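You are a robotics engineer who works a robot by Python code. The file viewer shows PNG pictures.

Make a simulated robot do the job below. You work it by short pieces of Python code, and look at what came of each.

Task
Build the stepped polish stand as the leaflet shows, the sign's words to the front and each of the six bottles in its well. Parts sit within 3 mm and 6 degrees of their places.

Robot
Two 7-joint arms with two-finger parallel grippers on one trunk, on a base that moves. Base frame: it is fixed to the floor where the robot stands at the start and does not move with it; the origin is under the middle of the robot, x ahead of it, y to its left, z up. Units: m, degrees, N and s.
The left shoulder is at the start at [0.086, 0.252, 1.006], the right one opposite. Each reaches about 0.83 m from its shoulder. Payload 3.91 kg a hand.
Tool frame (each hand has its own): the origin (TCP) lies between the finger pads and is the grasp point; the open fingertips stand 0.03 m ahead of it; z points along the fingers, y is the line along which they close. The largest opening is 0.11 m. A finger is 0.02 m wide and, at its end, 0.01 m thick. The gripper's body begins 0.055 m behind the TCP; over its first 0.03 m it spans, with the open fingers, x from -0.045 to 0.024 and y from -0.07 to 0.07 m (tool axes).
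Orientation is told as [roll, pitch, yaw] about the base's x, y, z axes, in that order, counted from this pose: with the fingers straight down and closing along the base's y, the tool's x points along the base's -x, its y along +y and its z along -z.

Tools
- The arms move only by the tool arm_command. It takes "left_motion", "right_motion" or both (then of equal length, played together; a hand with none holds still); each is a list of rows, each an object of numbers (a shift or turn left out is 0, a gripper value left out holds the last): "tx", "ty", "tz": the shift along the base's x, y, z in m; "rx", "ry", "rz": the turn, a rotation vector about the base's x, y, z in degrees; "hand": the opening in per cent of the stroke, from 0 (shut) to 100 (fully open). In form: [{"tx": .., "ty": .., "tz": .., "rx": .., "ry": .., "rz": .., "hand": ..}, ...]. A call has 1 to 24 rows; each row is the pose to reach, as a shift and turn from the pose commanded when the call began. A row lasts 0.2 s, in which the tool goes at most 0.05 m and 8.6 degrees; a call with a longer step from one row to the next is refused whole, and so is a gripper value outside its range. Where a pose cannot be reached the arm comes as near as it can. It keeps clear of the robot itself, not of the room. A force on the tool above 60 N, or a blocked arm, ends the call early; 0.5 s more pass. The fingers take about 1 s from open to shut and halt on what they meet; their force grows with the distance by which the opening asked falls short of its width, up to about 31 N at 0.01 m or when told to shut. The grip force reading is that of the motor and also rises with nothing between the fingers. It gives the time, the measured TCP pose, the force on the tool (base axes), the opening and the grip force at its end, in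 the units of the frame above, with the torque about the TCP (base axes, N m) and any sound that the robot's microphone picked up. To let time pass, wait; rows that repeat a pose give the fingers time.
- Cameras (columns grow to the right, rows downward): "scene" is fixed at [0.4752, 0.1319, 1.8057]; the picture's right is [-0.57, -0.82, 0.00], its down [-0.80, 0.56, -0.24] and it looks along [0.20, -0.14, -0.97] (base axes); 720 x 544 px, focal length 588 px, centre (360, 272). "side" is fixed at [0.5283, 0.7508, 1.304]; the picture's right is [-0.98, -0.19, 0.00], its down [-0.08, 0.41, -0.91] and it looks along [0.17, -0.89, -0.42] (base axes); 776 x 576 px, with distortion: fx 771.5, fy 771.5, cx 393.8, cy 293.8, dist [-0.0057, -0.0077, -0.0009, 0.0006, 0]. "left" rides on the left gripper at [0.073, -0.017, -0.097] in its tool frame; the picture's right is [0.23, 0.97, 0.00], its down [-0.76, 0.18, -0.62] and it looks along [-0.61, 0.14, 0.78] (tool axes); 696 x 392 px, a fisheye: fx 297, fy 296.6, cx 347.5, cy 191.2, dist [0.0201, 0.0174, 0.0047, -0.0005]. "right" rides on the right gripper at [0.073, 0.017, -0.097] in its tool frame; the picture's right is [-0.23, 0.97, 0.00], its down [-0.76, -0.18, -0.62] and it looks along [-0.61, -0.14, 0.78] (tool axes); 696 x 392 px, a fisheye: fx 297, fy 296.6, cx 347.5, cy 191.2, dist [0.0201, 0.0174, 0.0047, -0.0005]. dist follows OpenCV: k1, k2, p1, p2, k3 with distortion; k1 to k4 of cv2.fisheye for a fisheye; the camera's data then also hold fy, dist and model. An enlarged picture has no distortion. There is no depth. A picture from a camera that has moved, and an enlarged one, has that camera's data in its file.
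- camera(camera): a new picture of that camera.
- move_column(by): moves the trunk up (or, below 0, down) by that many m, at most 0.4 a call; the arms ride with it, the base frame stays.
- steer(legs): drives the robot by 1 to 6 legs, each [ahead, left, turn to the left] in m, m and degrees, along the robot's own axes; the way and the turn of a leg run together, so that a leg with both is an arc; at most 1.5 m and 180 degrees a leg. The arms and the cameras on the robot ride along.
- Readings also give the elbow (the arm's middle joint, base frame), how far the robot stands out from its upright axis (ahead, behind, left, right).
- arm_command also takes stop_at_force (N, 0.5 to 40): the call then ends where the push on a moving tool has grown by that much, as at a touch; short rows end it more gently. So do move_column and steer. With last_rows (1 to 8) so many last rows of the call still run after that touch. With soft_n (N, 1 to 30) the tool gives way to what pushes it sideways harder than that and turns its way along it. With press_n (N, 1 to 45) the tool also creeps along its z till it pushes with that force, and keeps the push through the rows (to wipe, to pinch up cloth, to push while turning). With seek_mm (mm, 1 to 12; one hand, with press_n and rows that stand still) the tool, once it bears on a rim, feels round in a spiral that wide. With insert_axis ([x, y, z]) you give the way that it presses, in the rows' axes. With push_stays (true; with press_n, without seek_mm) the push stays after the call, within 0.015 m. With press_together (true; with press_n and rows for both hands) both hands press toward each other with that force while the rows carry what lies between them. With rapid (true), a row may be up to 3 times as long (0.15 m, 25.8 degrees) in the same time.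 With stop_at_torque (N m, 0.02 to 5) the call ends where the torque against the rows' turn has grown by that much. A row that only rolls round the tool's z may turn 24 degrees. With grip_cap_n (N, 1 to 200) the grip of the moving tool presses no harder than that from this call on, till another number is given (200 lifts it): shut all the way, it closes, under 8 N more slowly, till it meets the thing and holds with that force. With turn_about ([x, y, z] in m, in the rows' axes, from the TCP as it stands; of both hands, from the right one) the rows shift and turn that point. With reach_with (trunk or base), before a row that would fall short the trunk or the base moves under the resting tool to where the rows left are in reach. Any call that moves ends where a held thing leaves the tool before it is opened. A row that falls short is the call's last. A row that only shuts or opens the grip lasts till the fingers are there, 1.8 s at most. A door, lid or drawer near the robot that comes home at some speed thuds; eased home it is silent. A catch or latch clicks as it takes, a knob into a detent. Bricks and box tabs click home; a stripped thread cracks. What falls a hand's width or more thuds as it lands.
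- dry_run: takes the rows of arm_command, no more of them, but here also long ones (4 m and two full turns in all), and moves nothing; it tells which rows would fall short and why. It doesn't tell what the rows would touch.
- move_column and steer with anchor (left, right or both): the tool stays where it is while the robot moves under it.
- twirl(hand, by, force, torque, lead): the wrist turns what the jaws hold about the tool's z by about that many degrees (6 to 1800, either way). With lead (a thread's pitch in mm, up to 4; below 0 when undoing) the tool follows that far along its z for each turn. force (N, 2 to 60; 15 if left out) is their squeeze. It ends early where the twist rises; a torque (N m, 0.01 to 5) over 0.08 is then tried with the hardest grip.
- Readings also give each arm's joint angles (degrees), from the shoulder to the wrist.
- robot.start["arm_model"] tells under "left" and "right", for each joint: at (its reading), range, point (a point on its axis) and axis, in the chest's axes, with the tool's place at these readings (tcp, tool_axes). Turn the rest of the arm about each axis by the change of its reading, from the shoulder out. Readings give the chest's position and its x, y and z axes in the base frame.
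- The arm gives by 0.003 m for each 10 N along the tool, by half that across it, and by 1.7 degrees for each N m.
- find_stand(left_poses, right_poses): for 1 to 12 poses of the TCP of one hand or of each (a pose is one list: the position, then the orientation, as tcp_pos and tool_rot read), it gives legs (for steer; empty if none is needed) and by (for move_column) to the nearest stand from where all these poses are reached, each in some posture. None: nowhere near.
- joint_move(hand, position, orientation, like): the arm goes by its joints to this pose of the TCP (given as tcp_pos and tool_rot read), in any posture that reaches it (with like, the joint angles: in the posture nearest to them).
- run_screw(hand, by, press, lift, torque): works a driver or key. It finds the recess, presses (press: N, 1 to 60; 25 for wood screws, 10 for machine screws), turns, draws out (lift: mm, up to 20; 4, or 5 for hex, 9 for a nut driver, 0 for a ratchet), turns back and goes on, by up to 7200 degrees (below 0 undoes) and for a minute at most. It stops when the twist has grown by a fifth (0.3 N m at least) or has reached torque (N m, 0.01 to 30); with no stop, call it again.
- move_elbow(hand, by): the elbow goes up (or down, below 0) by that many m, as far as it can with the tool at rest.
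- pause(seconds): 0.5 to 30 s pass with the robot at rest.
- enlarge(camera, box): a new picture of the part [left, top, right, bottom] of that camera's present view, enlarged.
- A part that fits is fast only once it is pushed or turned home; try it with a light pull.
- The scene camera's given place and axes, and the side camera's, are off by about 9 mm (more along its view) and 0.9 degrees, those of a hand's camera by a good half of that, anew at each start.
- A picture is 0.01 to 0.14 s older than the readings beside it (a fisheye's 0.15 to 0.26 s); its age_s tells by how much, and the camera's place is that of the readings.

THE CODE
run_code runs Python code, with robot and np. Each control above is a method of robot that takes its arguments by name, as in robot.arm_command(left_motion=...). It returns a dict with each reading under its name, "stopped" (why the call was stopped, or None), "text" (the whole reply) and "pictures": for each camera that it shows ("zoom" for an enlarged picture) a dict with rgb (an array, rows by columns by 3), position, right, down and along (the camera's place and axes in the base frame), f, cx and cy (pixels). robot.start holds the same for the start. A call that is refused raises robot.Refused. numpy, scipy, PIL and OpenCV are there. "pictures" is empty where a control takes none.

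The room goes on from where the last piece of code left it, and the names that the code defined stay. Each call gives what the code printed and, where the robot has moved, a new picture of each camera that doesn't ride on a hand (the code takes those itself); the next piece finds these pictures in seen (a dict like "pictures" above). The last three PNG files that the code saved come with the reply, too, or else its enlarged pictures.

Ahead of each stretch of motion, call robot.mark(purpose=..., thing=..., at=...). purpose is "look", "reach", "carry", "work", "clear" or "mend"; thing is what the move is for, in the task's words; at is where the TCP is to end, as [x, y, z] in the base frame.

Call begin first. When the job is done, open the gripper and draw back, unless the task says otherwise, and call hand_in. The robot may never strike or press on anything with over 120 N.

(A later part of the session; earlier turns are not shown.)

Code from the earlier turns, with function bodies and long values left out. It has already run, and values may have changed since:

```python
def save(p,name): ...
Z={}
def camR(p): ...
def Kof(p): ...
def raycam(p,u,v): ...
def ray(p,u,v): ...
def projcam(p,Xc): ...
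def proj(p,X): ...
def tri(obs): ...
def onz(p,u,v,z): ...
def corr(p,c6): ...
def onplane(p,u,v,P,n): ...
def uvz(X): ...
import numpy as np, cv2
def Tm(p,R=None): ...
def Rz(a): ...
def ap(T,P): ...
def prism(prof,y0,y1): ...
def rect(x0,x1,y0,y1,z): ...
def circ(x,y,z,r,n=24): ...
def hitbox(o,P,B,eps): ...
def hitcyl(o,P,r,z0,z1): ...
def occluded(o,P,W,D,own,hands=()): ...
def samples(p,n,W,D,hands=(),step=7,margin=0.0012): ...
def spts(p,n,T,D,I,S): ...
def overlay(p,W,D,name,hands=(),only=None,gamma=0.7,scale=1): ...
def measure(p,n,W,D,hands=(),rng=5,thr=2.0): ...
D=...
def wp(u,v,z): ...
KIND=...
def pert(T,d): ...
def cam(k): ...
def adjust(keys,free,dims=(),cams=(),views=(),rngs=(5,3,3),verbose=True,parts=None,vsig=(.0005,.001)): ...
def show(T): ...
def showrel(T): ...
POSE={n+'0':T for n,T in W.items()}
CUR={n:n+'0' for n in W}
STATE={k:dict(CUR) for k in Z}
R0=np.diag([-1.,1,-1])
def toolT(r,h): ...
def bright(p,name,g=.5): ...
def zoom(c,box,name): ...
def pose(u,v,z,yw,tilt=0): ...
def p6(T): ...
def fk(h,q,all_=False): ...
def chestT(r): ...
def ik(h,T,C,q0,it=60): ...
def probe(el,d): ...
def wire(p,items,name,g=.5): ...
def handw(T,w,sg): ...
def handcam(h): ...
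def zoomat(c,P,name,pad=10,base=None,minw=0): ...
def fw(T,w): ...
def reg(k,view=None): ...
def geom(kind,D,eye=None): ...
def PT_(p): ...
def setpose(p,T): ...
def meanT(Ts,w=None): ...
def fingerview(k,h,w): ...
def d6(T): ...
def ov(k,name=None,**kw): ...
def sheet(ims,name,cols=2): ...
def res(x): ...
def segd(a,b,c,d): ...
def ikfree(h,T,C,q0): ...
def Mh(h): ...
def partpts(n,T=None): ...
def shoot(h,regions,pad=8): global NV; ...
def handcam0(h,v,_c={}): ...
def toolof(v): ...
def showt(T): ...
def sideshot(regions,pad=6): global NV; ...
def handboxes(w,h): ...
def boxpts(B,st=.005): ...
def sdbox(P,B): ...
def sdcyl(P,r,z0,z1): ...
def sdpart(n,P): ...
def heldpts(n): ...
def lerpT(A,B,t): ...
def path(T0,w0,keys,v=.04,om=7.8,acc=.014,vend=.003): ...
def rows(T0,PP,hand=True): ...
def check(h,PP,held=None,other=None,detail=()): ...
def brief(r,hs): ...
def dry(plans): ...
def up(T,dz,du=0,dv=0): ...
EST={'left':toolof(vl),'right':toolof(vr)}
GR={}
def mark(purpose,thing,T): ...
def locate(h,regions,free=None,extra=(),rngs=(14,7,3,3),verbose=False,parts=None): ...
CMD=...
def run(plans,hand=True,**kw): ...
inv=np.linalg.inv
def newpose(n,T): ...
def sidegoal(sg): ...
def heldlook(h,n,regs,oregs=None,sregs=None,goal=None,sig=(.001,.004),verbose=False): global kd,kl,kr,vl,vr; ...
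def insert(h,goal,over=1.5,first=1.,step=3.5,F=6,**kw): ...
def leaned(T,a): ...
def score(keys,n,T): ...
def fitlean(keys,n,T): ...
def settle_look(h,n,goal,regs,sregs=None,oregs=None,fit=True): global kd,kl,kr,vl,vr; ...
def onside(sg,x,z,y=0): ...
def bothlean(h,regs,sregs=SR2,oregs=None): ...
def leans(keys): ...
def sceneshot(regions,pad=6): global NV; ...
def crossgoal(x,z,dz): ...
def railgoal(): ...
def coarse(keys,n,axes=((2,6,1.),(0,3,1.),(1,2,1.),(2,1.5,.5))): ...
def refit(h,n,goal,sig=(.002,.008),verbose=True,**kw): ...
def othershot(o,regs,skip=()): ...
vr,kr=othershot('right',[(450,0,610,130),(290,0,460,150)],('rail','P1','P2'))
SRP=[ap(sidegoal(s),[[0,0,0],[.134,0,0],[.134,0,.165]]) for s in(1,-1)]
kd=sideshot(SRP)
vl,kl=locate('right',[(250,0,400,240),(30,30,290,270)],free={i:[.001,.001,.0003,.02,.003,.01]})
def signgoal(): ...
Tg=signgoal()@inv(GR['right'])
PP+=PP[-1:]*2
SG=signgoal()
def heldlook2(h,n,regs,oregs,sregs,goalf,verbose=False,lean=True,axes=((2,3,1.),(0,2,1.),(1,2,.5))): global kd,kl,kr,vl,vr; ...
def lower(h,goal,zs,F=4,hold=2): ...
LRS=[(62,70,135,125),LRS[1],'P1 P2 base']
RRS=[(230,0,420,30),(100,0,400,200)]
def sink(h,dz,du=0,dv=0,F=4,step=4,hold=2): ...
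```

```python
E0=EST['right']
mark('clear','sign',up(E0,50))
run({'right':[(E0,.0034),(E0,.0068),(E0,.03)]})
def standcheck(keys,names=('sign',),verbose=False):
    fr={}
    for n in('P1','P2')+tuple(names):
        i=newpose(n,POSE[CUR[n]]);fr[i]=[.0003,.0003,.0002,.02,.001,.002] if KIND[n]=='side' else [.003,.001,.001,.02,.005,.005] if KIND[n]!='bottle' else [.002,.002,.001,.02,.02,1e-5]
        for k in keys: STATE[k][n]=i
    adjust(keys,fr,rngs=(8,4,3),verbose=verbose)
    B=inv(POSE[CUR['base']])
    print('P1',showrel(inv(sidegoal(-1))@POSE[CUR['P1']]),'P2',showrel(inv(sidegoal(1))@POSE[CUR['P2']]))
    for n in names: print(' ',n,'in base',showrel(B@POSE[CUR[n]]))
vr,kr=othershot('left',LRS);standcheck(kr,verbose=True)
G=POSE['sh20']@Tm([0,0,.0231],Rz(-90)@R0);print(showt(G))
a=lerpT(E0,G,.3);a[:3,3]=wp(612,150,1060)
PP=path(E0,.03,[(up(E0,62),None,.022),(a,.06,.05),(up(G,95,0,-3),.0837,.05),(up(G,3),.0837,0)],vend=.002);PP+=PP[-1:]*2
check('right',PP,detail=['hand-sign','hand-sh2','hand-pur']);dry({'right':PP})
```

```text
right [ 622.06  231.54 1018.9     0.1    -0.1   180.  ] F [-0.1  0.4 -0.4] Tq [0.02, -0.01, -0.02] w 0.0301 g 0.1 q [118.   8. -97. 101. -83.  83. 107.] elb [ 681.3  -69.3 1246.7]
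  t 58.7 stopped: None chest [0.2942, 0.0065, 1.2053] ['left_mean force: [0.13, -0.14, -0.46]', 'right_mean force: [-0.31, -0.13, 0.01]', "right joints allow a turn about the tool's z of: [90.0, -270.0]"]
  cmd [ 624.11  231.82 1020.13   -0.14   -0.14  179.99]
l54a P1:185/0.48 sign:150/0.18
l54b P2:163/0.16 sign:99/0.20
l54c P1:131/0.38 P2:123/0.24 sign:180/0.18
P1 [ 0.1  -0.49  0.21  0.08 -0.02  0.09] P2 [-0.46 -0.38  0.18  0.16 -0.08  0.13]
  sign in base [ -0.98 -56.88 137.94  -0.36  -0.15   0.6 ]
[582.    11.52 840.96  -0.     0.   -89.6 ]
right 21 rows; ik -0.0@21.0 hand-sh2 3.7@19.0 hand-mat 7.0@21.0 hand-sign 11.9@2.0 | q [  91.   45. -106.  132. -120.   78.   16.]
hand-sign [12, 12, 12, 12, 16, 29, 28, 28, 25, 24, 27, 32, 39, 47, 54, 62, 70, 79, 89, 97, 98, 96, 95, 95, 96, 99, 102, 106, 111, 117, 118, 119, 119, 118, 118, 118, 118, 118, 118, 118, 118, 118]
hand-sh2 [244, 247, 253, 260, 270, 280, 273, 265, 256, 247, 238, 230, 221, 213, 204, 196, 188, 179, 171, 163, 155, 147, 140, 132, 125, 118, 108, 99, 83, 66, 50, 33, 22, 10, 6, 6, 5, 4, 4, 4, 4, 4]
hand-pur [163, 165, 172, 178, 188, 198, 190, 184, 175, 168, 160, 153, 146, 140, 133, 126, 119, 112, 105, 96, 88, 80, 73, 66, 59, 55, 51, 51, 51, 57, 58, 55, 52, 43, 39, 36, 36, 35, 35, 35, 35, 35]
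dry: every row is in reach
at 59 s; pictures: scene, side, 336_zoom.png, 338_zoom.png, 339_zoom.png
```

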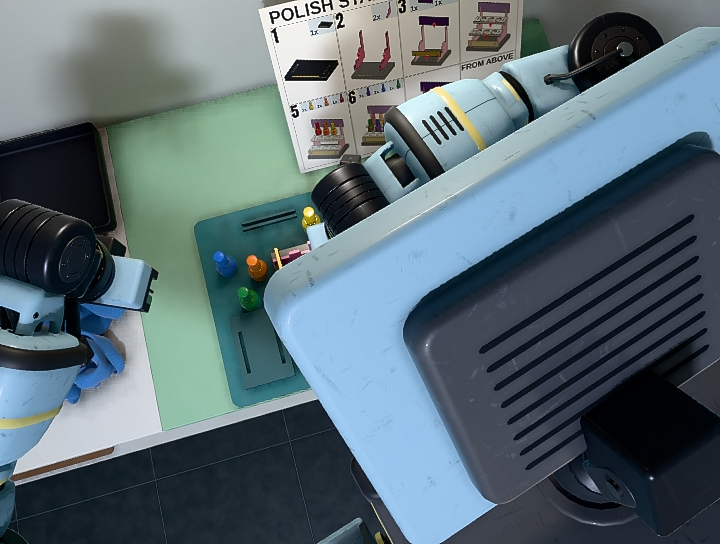

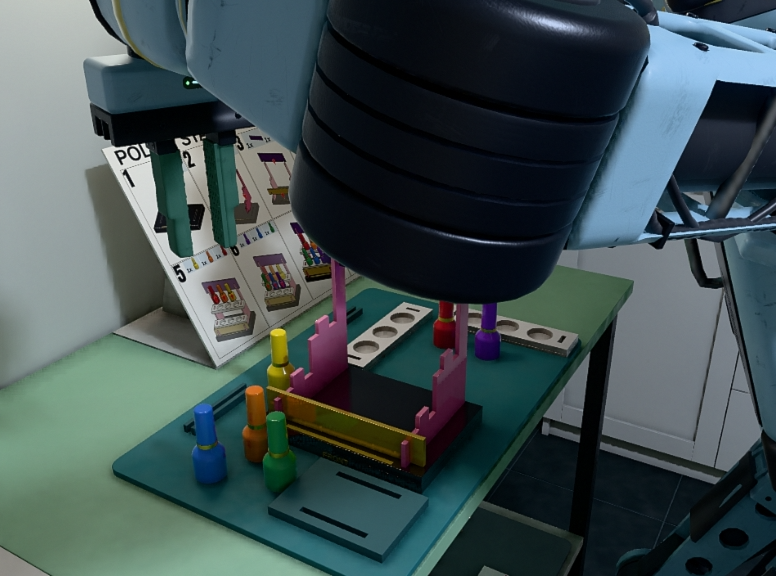

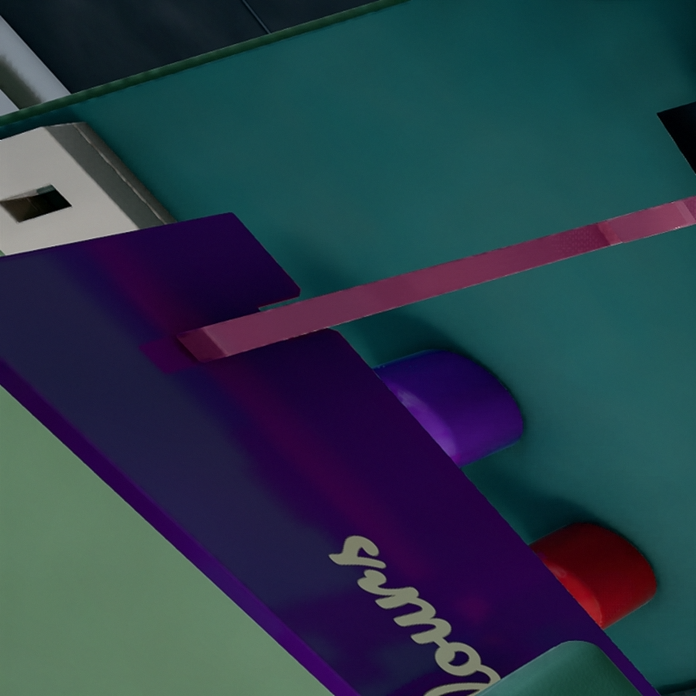

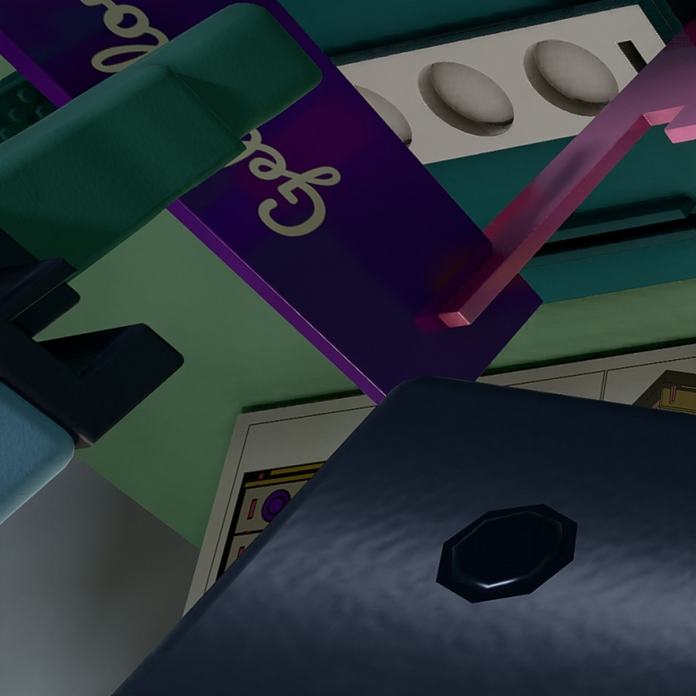

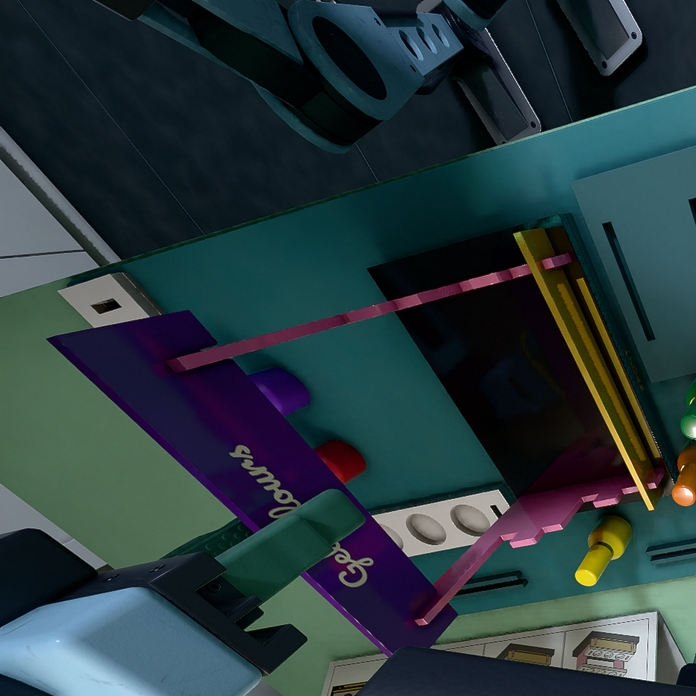

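```python
PP=path(E0,.03,[(up(E0,62),None,.022),(a,.06,.05),(up(G,95,0,-3),.0837,.05),(up(G,11),.0837,0)],vend=.002);PP+=PP[-1:]
mark('reach','lower shelf',G)
run({'right':PP})
RSH=[(130,40,330,230),(330,20,560,230)]
vl,kl=locate('right',RSH,verbose=True)
print('tool in grasp',showrel(inv(G)@EST['right']))
sheet([ov(k) for k in kl],'a.png')
```

```text
right [579.36  10.52 851.1   -0.1    0.1  -89.8 ] F [-0.4 -0.1  0.4] Tq [0.02, 0.0, -0.03] w 0.0841 g 0.1 q [ 100.   43. -114.  133. -117.   74.   20.] elb [ 657.9 -272.4 1140.4]
  t 62.6 stopped: None chest [0.2941, 0.0065, 1.2057] ["right joints allow a turn about the tool's z of: [160.0, -210.0]"]
  cmd [581.26  11.56 851.89  -0.27   0.02 -89.93]
r55a sh2:107/0.17 pur:7/1.29
r55b sh1:13/0.08 sh2:150/0.10 red:28/0.75
r55 seen [581.89  11.42 851.22  -0.21  -0.03 -89.87] aimed [582.    11.52 851.96  -0.     0.   -89.6 ] sd [0.15 0.12 0.05 0.05 0.05 0.02]
tool in grasp [ -0.1   -0.11 -10.26   0.21  -0.03   0.27]
at 63 s; pictures: scene, side, a.png
```

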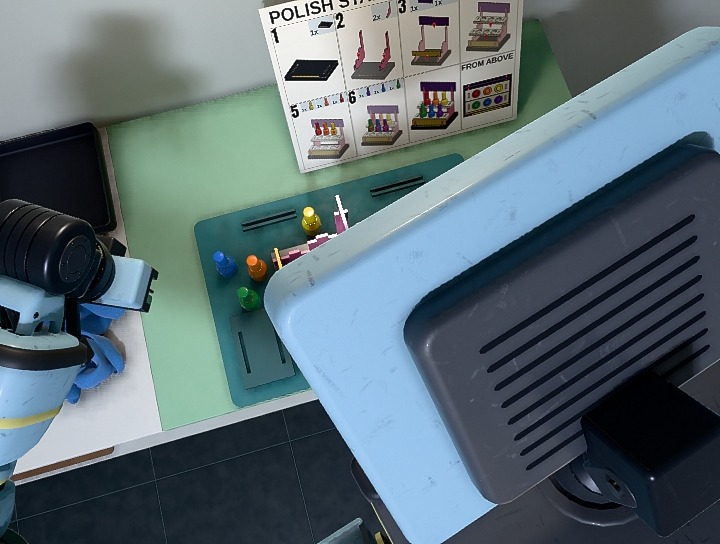

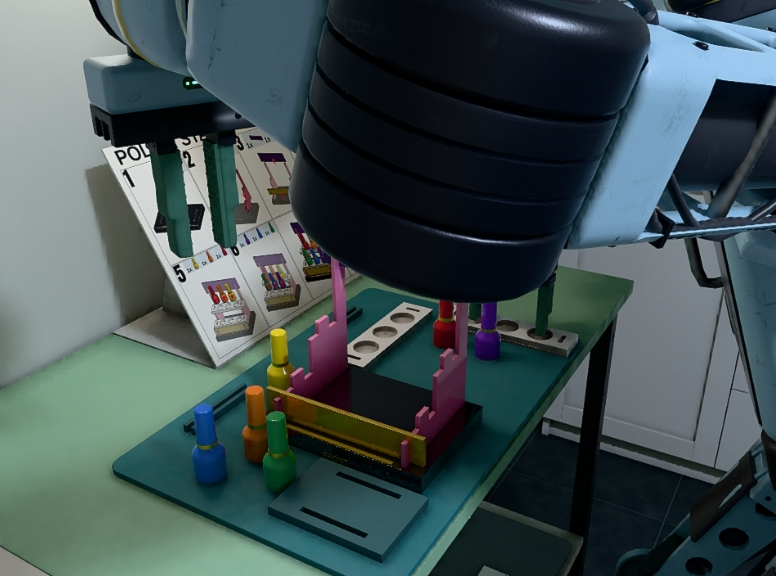

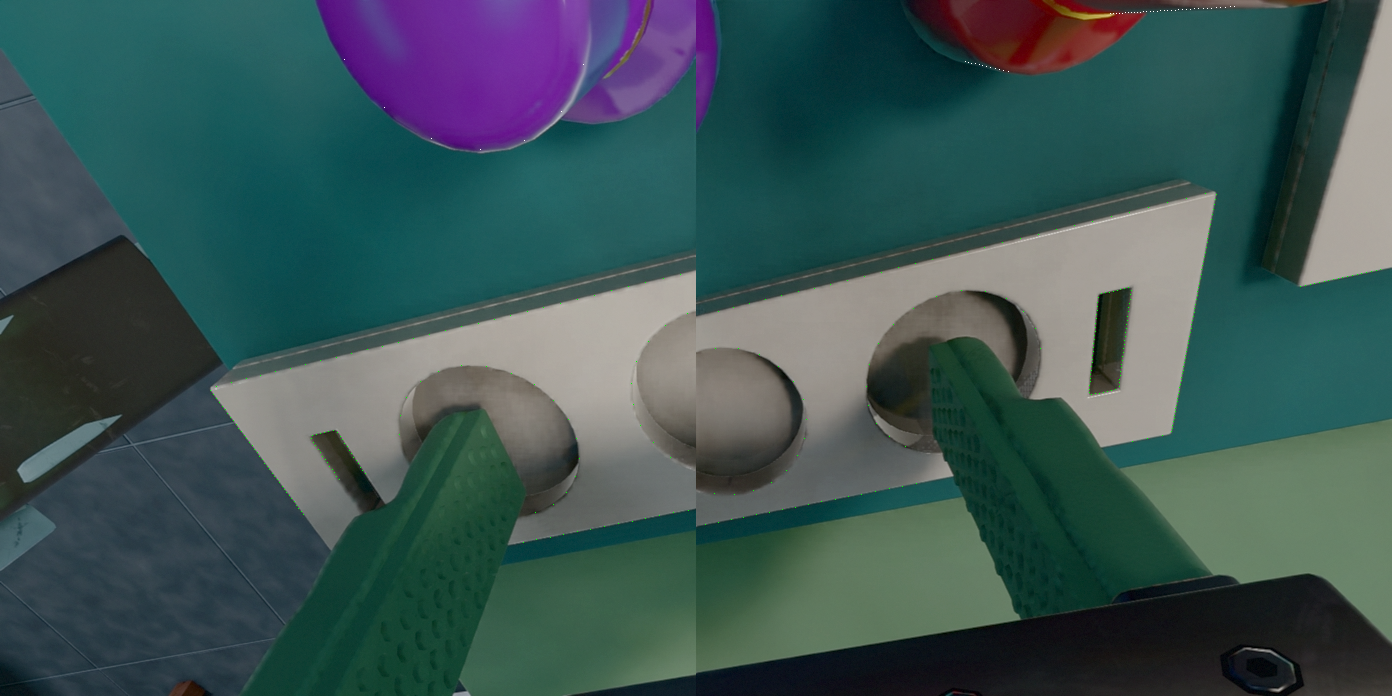

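```python
r=sink('right',10.3,hold=0)
run({'right':[(EST['right'],.05)]})
i=newpose('sh2',POSE['sh20'])
vl,kl=locate('right',RSH,free={i:[.0005,.0005,.0002,.003,.002,.005]},verbose=True)
GR['right']=inv(EST['right'])@POSE[i];print('tool in part',showrel(inv(POSE[i])@EST['right']@Tm([0,0,0],R0@Rz(90))),'moved',showrel(inv(POSE['sh20'])@POSE[i]))
vr,kr=othershot('left',LRS);kd=sideshot(SRP);standcheck(kr+kd)
def shelfgoal(upper):
    return crossgoal((D['d0']+D['d1'])/2,D['zd'],D['z2']-D['zd']+D['sT']) if upper else crossgoal((D['b0']+D['b1'])/2,D['zb'],D['z1']-D['zb']+D['sT'])
E0=EST['right'];Tg=shelfgoal(0)@inv(GR['right']);print(showt(Tg))
def at(T,u,v,z): T=T.copy();T[:3,3]=wp(u,v,z);return T
PP=path(E0,0,[(up(E0,115),None,.04),(at(Tg,612,165,1082),None,.06),(at(Tg,625,322,1082),None,.045),(up(Tg,80,0,3),None,.02),(up(Tg,20,0,.5),None,0)],v=.036,acc=.011,vend=.002);PP+=PP[-1:]*2
check('right',PP,'sh2',detail=['held-sign','hand-sign','held-P1','held-pur','hand-other']);dry({'right':PP[-24:]})
sheet([ov(k) for k in kl],'a.png')
```

```text
right [580.32  12.88 841.4    0.     0.1  -89.8 ] F [-1.4 -1.5  4.1] Tq [-0.06, -0.14, -0.01] w 0.084 g 0.0 q [  99.   43. -114.  132. -118.   73.   20.] elb [ 655.8 -270.6 1134.4]
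  t 64.0 stopped: None chest [0.2937, 0.0067, 1.2057] ["right joints allow a turn about the tool's z of: [180.0, -210.0]"]
  cmd [581.26  11.56 841.59  -0.27   0.02 -89.93]
  right [580.36  12.78 841.3    0.     0.   -89.8 ] F [-0.   0.9  4.2] Tq [-0.04, -0.08, 0.05] w 0.0643 g 31.0 q [  99.   43. -114.  132. -119.   73.   20.] elb [ 655.8 -270.6 1134.4]
  t 64.8 stopped: None chest [0.2939, 0.0065, 1.2057] ['left_mean force: [0.07, -0.41, -0.14]', 'right_mean force: [-0.34, 0.1, 3.13]', "right joints allow a turn about the tool's z of: [180.0, -210.0]"]
  cmd [581.26  11.56 841.59  -0.27   0.02 -89.93]
r56a sh2:112/0.11 pur:9/0.67
r56b sh1:8/0.10 sh2:148/0.15 red:40/0.73
r56 seen [582.2   11.85 841.74   0.02  -0.   -89.87] aimed [581.89  11.42 840.92  -0.21  -0.03 -89.87] sd [0.14 0.14 0.13 0.08 0.08 0.05]
tool in part [ 0.34  0.66 23.86  0.04 -0.   -0.04] moved [-0.13 -0.35  0.02 -0.04 -0.02 -0.22]
P1 [-0.19 -0.47  0.52  0.1  -0.07  0.12] P2 [-0.86 -0.35  0.4   0.15 -0.12  0.07]
  sign in base [ -0.97 -56.85 137.93  -0.32  -0.18   0.64]
[625.13 318.76 890.55   0.     0.04 -90.02]
right 24 rows; ik -0.0@24.0 held-mat 2.1@0.5 held-P1 2.4@22.0 held-P2 2.4@21.5 hand-mat 7.6@0.5 held-rail 14.3@24.0 held-sh1 18.0@1.0 hand-rail 24.4@24.0 held-red 26.4@0.5 held-pur 26.8@2.5 held-sign 28.3@11.5 arm-sign 29.3@24.0 hand-P2 31.6@24.0 hand-P1 32.4@22.0 held-ora 34.3@20.0 | q [ 104.   -7. -101.   78.  -93.   79.   11.]
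hand-sign [117, 117, 117, 117, 117, 117, 117, 117, 114, 112, 106, 102, 98, 97, 99, 103, 110, 98, 84, 72, 59, 49, 39, 35, 35, 35, 41, 51, 60, 71, 73, 76, 71, 58, 48, 42, 41, 41, 40, 40, 40, 39, 39, 39, 39, 39, 39, 39]
held-P1 [188, 188, 187, 187, 187, 188, 187, 187, 183, 178, 167, 156, 143, 130, 117, 104, 91, 80, 70, 62, 54, 52, 51, 54, 54, 54, 54, 56, 56, 61, 56, 56, 55, 55, 42, 28, 20, 9, 3, 3, 3, 3, 2, 2, 2, 2, 2, 2]
held-sign [242, 240, 235, 231, 224, 218, 210, 204, 195, 187, 175, 163, 150, 137, 124, 111, 98, 85, 71, 58, 45, 35, 28, 29, 30, 30, 30, 37, 44, 55, 58, 62, 62, 62, 62, 65, 70, 77, 83, 90, 93, 97, 98, 99, 99, 99, 99, 99]
held-pur [27, 27, 27, 27, 27, 29, 33, 33, 34, 43, 50, 62, 72, 83, 94, 104, 115, 126, 137, 149, 159, 170, 180, 191, 200, 211, 222, 234, 241, 249, 244, 239, 231, 225, 219, 214, 211, 209, 208, 206, 204, 203, 203, 203, 203, 203, 203, 203]
dry: every row is in reach
at 65 s; pictures: scene, side, a.png
```

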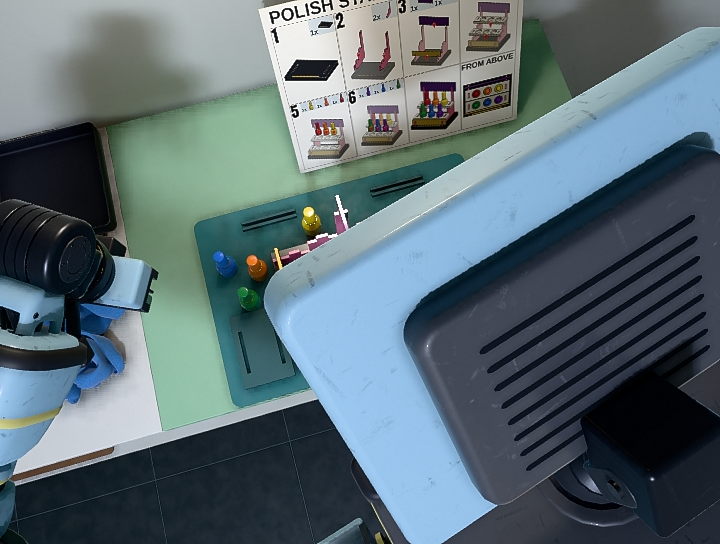

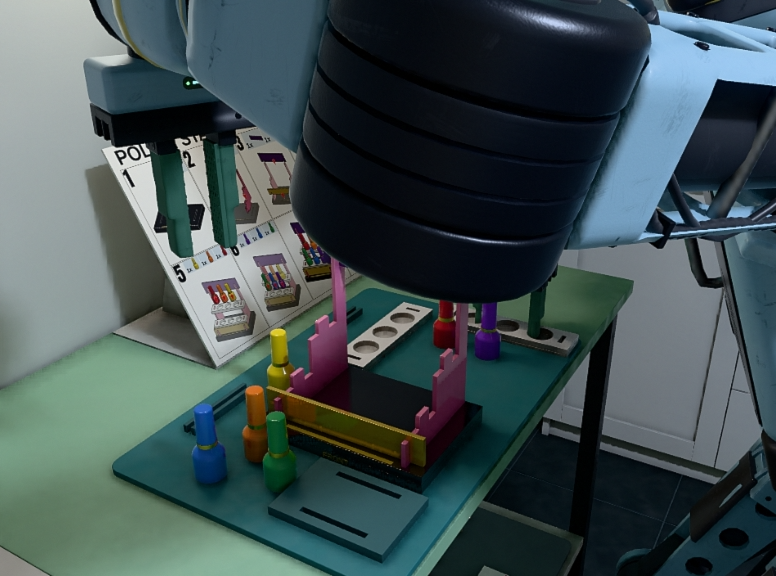

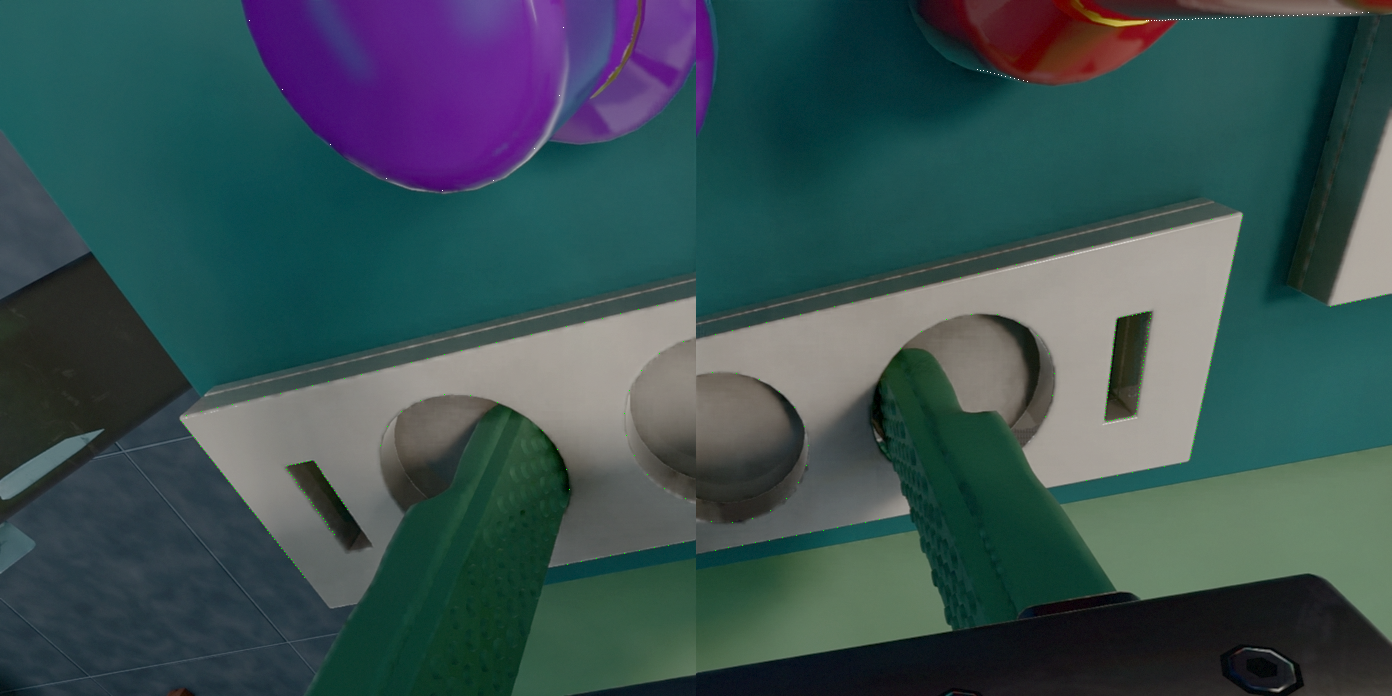

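```python
mark('carry','lower shelf',Tg)
PP=path(E0,0,[(up(E0,32),None,0)],acc=.008);PP+=PP[-1:]
run({'right':PP},hand=False)
old=[Z[k]['rgb'] for k in kl]
i=newpose('sh2',EST['right']@GR['right'])
vl,kl=locate('right',RSH,free={i:[.0015]*3+[.01]*3},verbose=True)
print('slip',showrel(inv(GR['right'])@inv(EST['right'])@POSE[i]))
kd=sideshot(['sh2'])
sheet([ov(k) for k in kl],'a.png');ov(kd[0],'b.png')
```

```text
right [579.65  10.3  873.7   -0.1   -0.   -89.9 ] F [-0.2 -0.3 -0.6] Tq [0.01, -0.03, 0.01] w 0.0644 g 31.5 q [ 102.   44. -112.  135. -114.   76.   20.] elb [ 655.5 -271.8 1152.6]
  t 65.9 stopped: None chest [0.294, 0.0064, 1.2057] ["right joints allow a turn about the tool's z of: [160.0, -200.0]"]
  cmd [581.26  11.56 873.59  -0.27   0.02 -89.93]
r59a sh2:123/0.09 pur:5/1.27
r59b sh1:59/0.19 sh2:150/0.24 red:21/0.53
r59 seen [581.58  12.12 871.67  -0.13   0.01 -89.86] aimed [582.2   11.85 873.74   0.02  -0.   -89.87] sd [0.26 0.24 0.25 0.08 0.09 0.08]
slip [ 0.07 -0.   -0.04 -0.03  0.03  0.  ]
at 66 s; pictures: scene, side, a.png, b.png
```

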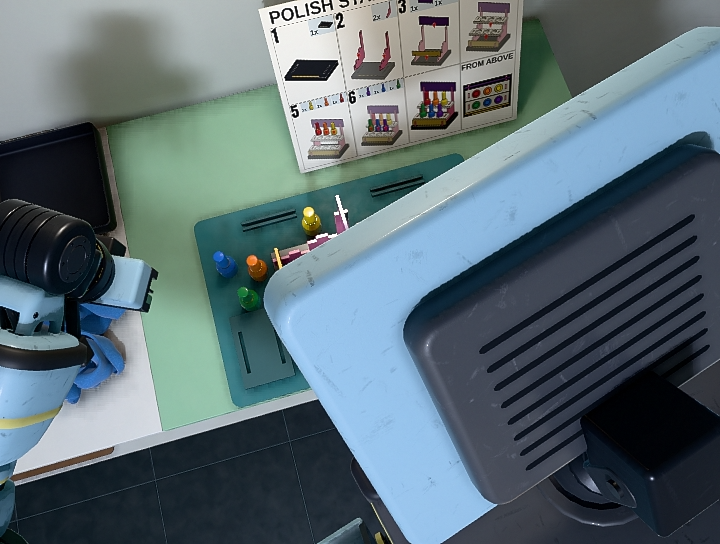

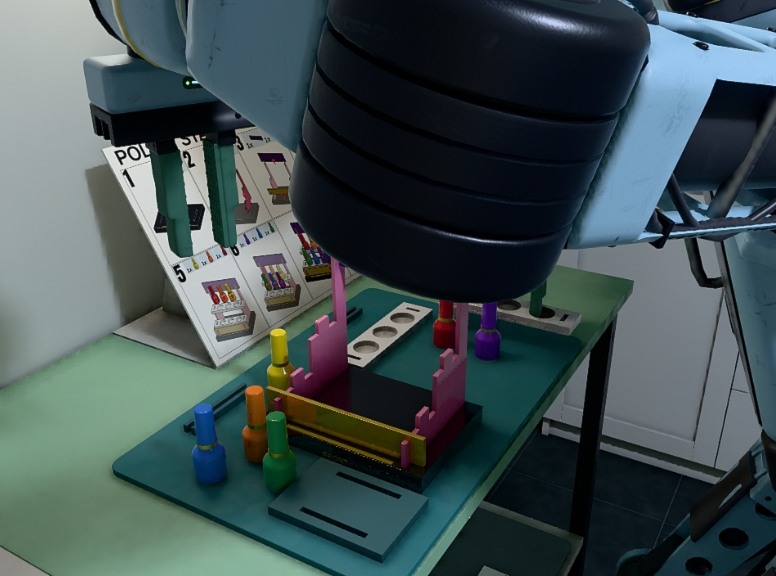

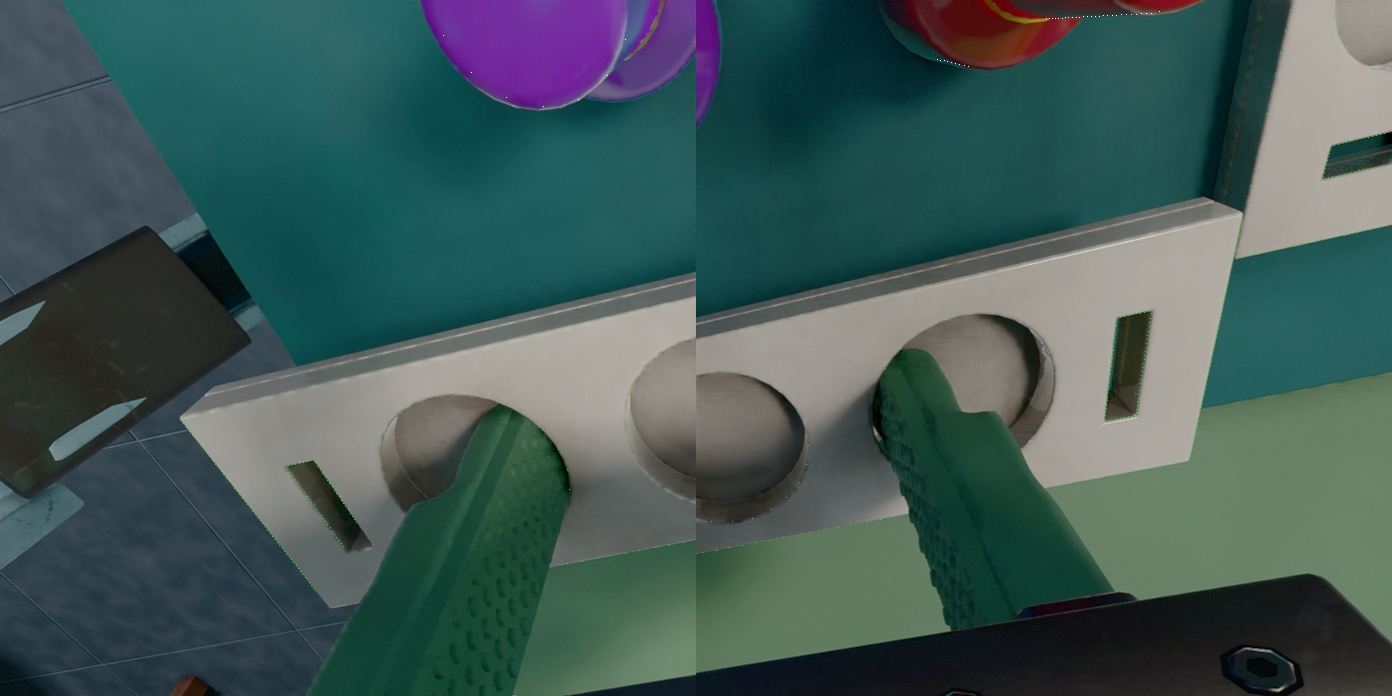

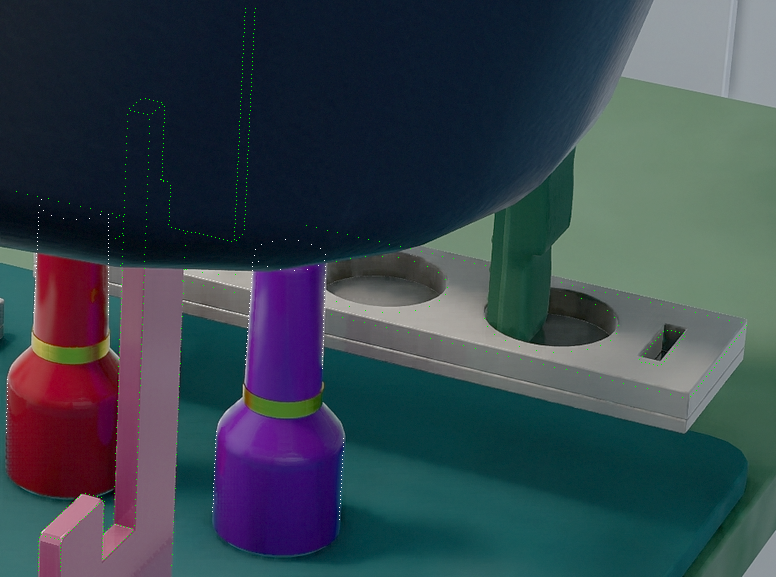

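```python
EST['right']=up(EST['right'],1.8,.3,-.2);E0=EST['right']
PP=path(E0,0,[(up(E0,85),None,.04),(at(Tg,612,160,1084),None,.06),(at(Tg,625,326,1084),None,.045),(up(Tg,80,0,7),None,.02),(up(Tg,22,0,2.5),None,0)],v=.036,acc=.011,vend=.002);PP+=PP[-1:]*2
check('right',PP,'sh2')
run({'right':PP},hand=False)
LRS=[(110,20,215,110),(150,110,260,190),'P1 P2 base']
SRL=[ap(shelfgoal(0),[[s*.095,.03,-.02],[s*.05,-.03,.04]]) for s in(-1,1)]
heldlook2('right','sh2',RSH,LRS,SRL,lambda:shelfgoal(0),verbose=True)
sheet([ov(k) for k in kl],'a.png');sheet([ov(k) for k in kd],'b.png');ov(kr[2],'c.png')
```

```text
right 23 rows; ik -0.0@23.0 held-P1 4.4@21.0 held-P2 4.4@21.0 held-rail 16.2@21.0 hand-rail 25.0@23.0 held-red 26.4@1.0 held-pur 26.7@0.5 held-sh1 29.3@0.5 held-sign 30.9@10.5 arm-sign 31.6@23.0 held-ora 32.1@19.0 hand-P2 32.8@21.0 hand-P1 33.7@23.0 held-mat 33.7@0.5 | q [ 105.   -8. -101.   78.  -93.   79.   11.]
  right [624.33 320.73 911.8   -0.1   -0.   -89.9 ] F [-0.1 -0.1 -0.5] Tq [-0.01, 0.0, 0.0] w 0.0643 g 31.1 q [ 107.   -8. -104.   78.  -90.   76.   11.] elb [ 649.9   22.2 1174.3]
  t 70.6 stopped: None chest [0.2941, 0.0065, 1.2057] ['left_mean force: [-0.08, 0.08, -0.03]', 'right_mean force: [0.45, -0.62, -0.89]', "right joints allow a turn about the tool's z of: [160.0, -180.0]"]
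  cmd [624.51 320.91 912.67  -0.15   0.05 -90.09]
r61 seen [625.14 322.12 911.76  -0.01  -0.08 -89.96] aimed [625.13 321.26 912.55   0.     0.04 -90.02] sd [0.23 0.12 0.07 0.04 0.06 0.03]
r61a base:112/0.42 P1:72/0.32 rail:109/0.37 sh2:122/0.50
r61b base:122/0.27 P2:76/1.10 rail:105/0.73 sh2:152/0.30 yel:45/0.55 ora:5/1.86
l62a base:82/0.33 P1:190/0.42 sign:11/0.52 rail:69/0.38 sh2:145/0.36 pur:13/0.85
l62b base:86/0.32 P2:44/0.44 rail:108/0.15 sh2:102/0.43 yel:35/0.56
l62c base:138/0.28 P1:109/0.38 P2:15/0.29 sign:81/0.33 rail:136/0.25 sh2:149/0.25 pur:6/0.34 yel:23/0.26 ora:14/0.35 grn:7/0.45
d63a P1:198/0.30 sh2:136/0.63
d63b P2:84/0.26 sh2:139/0.36
tool [624.95 322.07 910.97  -0.01  -0.16 -89.91] slip [ 0.15 -0.19 -0.19  0.38  0.04  0.14] sd [0.04 0.05 0.04 0.07 0.03 0.03]
P1 [ 0.19 -0.34  0.27  0.08 -0.04  0.07] P2 [-0.71 -0.37  0.36  0.34 -0.11  0.16]
part in goal [-0.04  3.31 20.39  0.18  0.05  0.16]
at 71 s; pictures: scene, side, a.png, b.png, c.png
```

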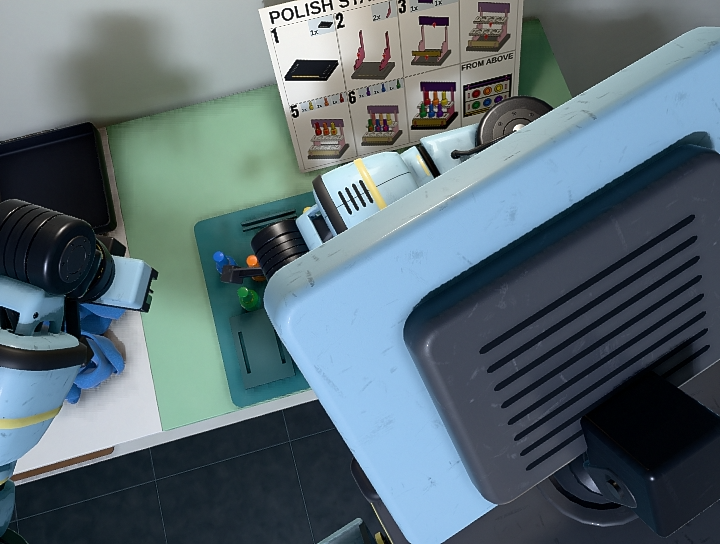

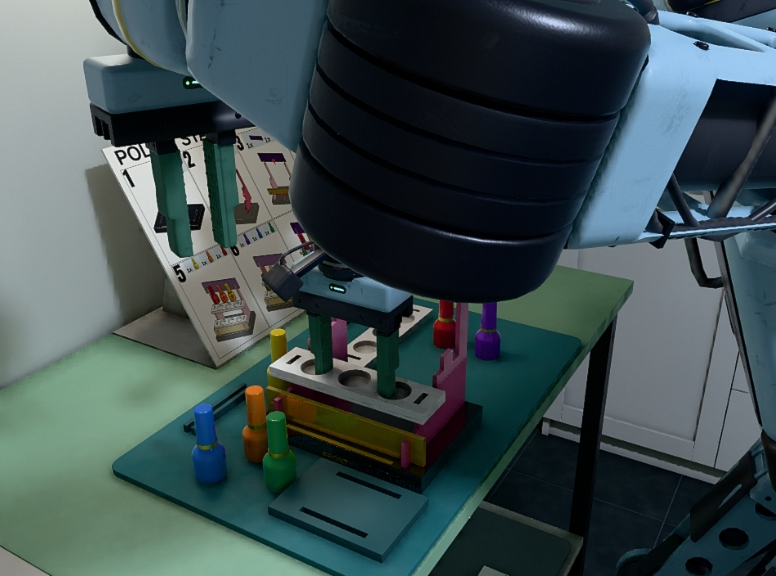

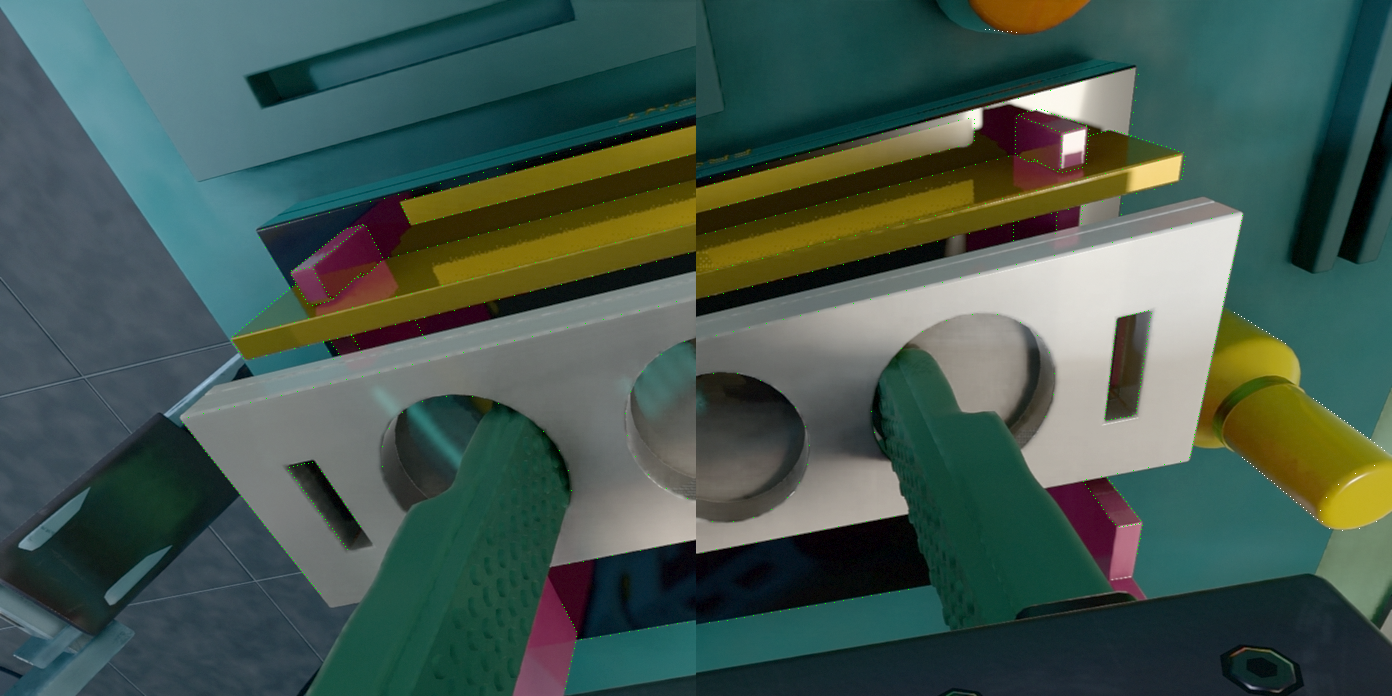

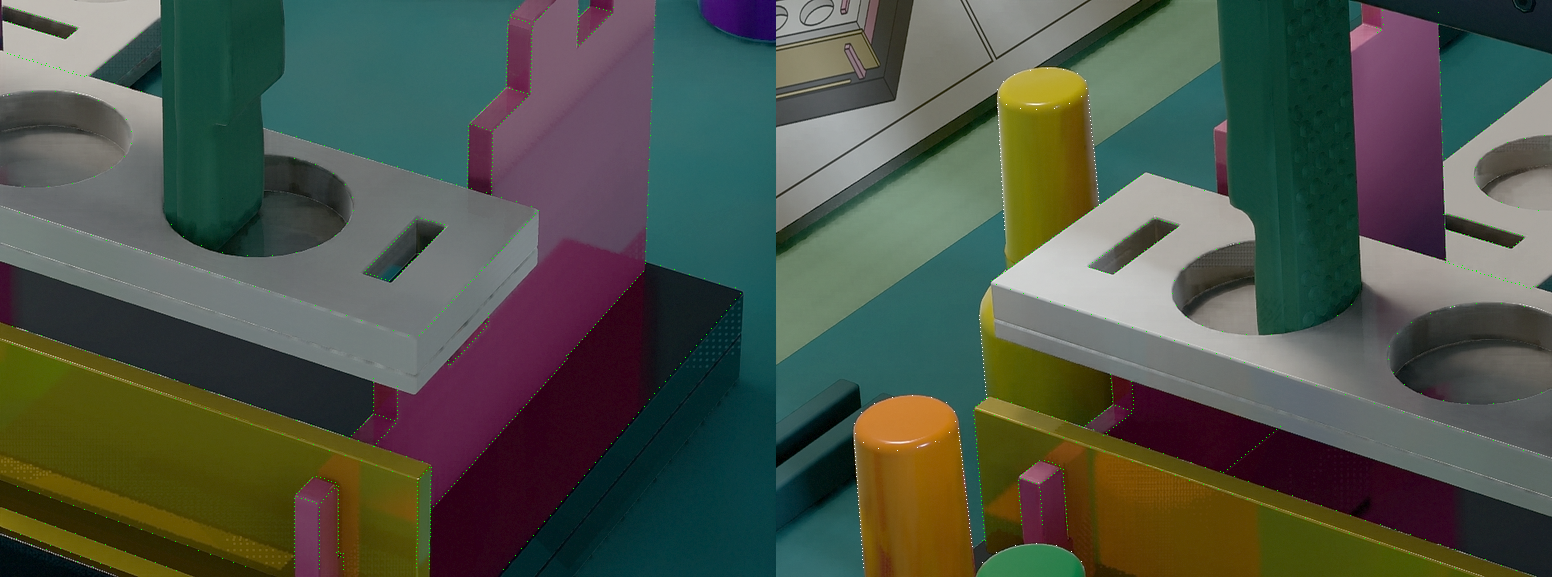

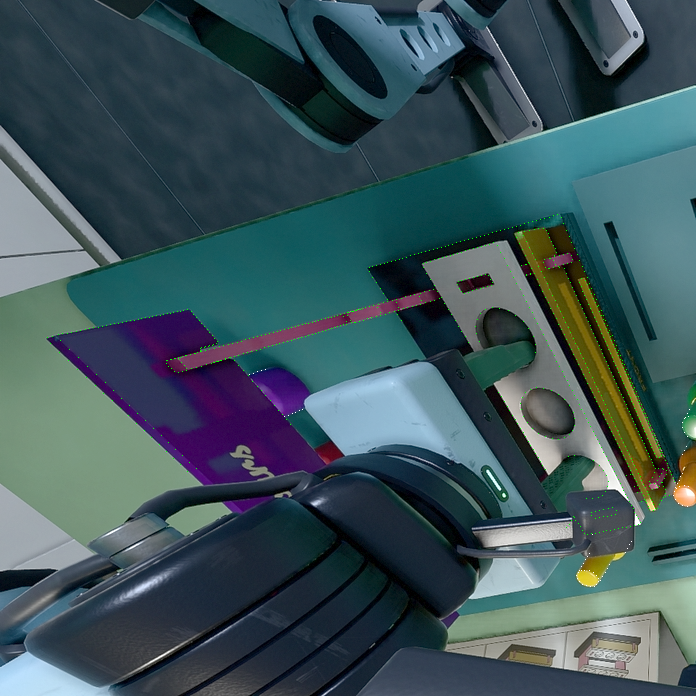

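```python
def nudge(h,du,dv,dz,yaw=0,hold=3,F=4):
    E=EST[h];T=up(E,dz,du,dv);T[:3,:3]=Rz(yaw)@T[:3,:3]
    PP=[(up(T,-dz*.6),0),(T,0)]+[(T,0)]*hold
    return run({h:PP},hand=False,stop_at_force=F)
nudge('right',.04,-3.2,-3.2)
heldlook2('right','sh2',RSH,LRS,SRL,lambda:shelfgoal(0),verbose=True)
sheet([ov(k) for k in kr[:2]],'a.png')
```

```text
right [624.01 317.75 907.2   -0.1   -0.   -89.9 ] F [ 0.3 -0.1 -0.6] Tq [0.0, -0.02, 0.01] w 0.0643 g 30.7 q [ 107.   -8. -104.   78.  -90.   76.   11.] elb [ 653.1   19.5 1174.1]
  t 71.8 stopped: None chest [0.2941, 0.0065, 1.2057] ['left_mean force: [-0.25, 0.34, -0.02]', 'right_mean force: [-0.18, 0.19, -0.84]', "right joints allow a turn about the tool's z of: [160.0, -180.0]"]
  cmd [624.55 317.71 909.47  -0.15   0.05 -90.09]
r64 seen [625.2  318.95 908.55   0.01  -0.12 -89.92] aimed [624.99 318.87 907.77  -0.01  -0.16 -89.91] sd [0.22 0.12 0.07 0.04 0.06 0.03]
r64a base:116/0.23 P1:79/0.32 rail:112/0.26 sh2:120/0.46
r64b base:121/0.24 P2:82/0.55 rail:109/0.54 sh2:151/0.35 yel:44/0.30 ora:5/1.39
l65a base:82/0.25 P1:185/0.40 sign:10/0.58 rail:70/0.35 sh2:149/0.41 pur:13/0.75
l65b base:88/0.29 P2:51/0.36 rail:108/0.24 sh2:100/0.39 yel:40/0.57
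l65c base:138/0.30 P1:103/0.42 P2:17/0.20 sign:80/0.40 rail:135/0.16 sh2:146/0.28 pur:6/0.38 yel:25/0.36 ora:13/0.26 grn:8/0.50
d66a P1:192/0.32 sh2:142/0.57
d66b P2:90/0.25 sh2:139/0.53
tool [625.22 318.9  908.26  -0.01  -0.12 -89.92] slip [ 0.01 -0.01 -0.01  0.12  0.    0.02] sd [0.04 0.04 0.04 0.07 0.03 0.03]
P1 [ 0.22 -0.32  0.22  0.06 -0.02  0.08] P2 [-0.52 -0.33  0.25  0.16 -0.12  0.18]
part in goal [ 0.13  0.26 17.75  0.34  0.05  0.22]
at 72 s; pictures: scene, side, a.png
```

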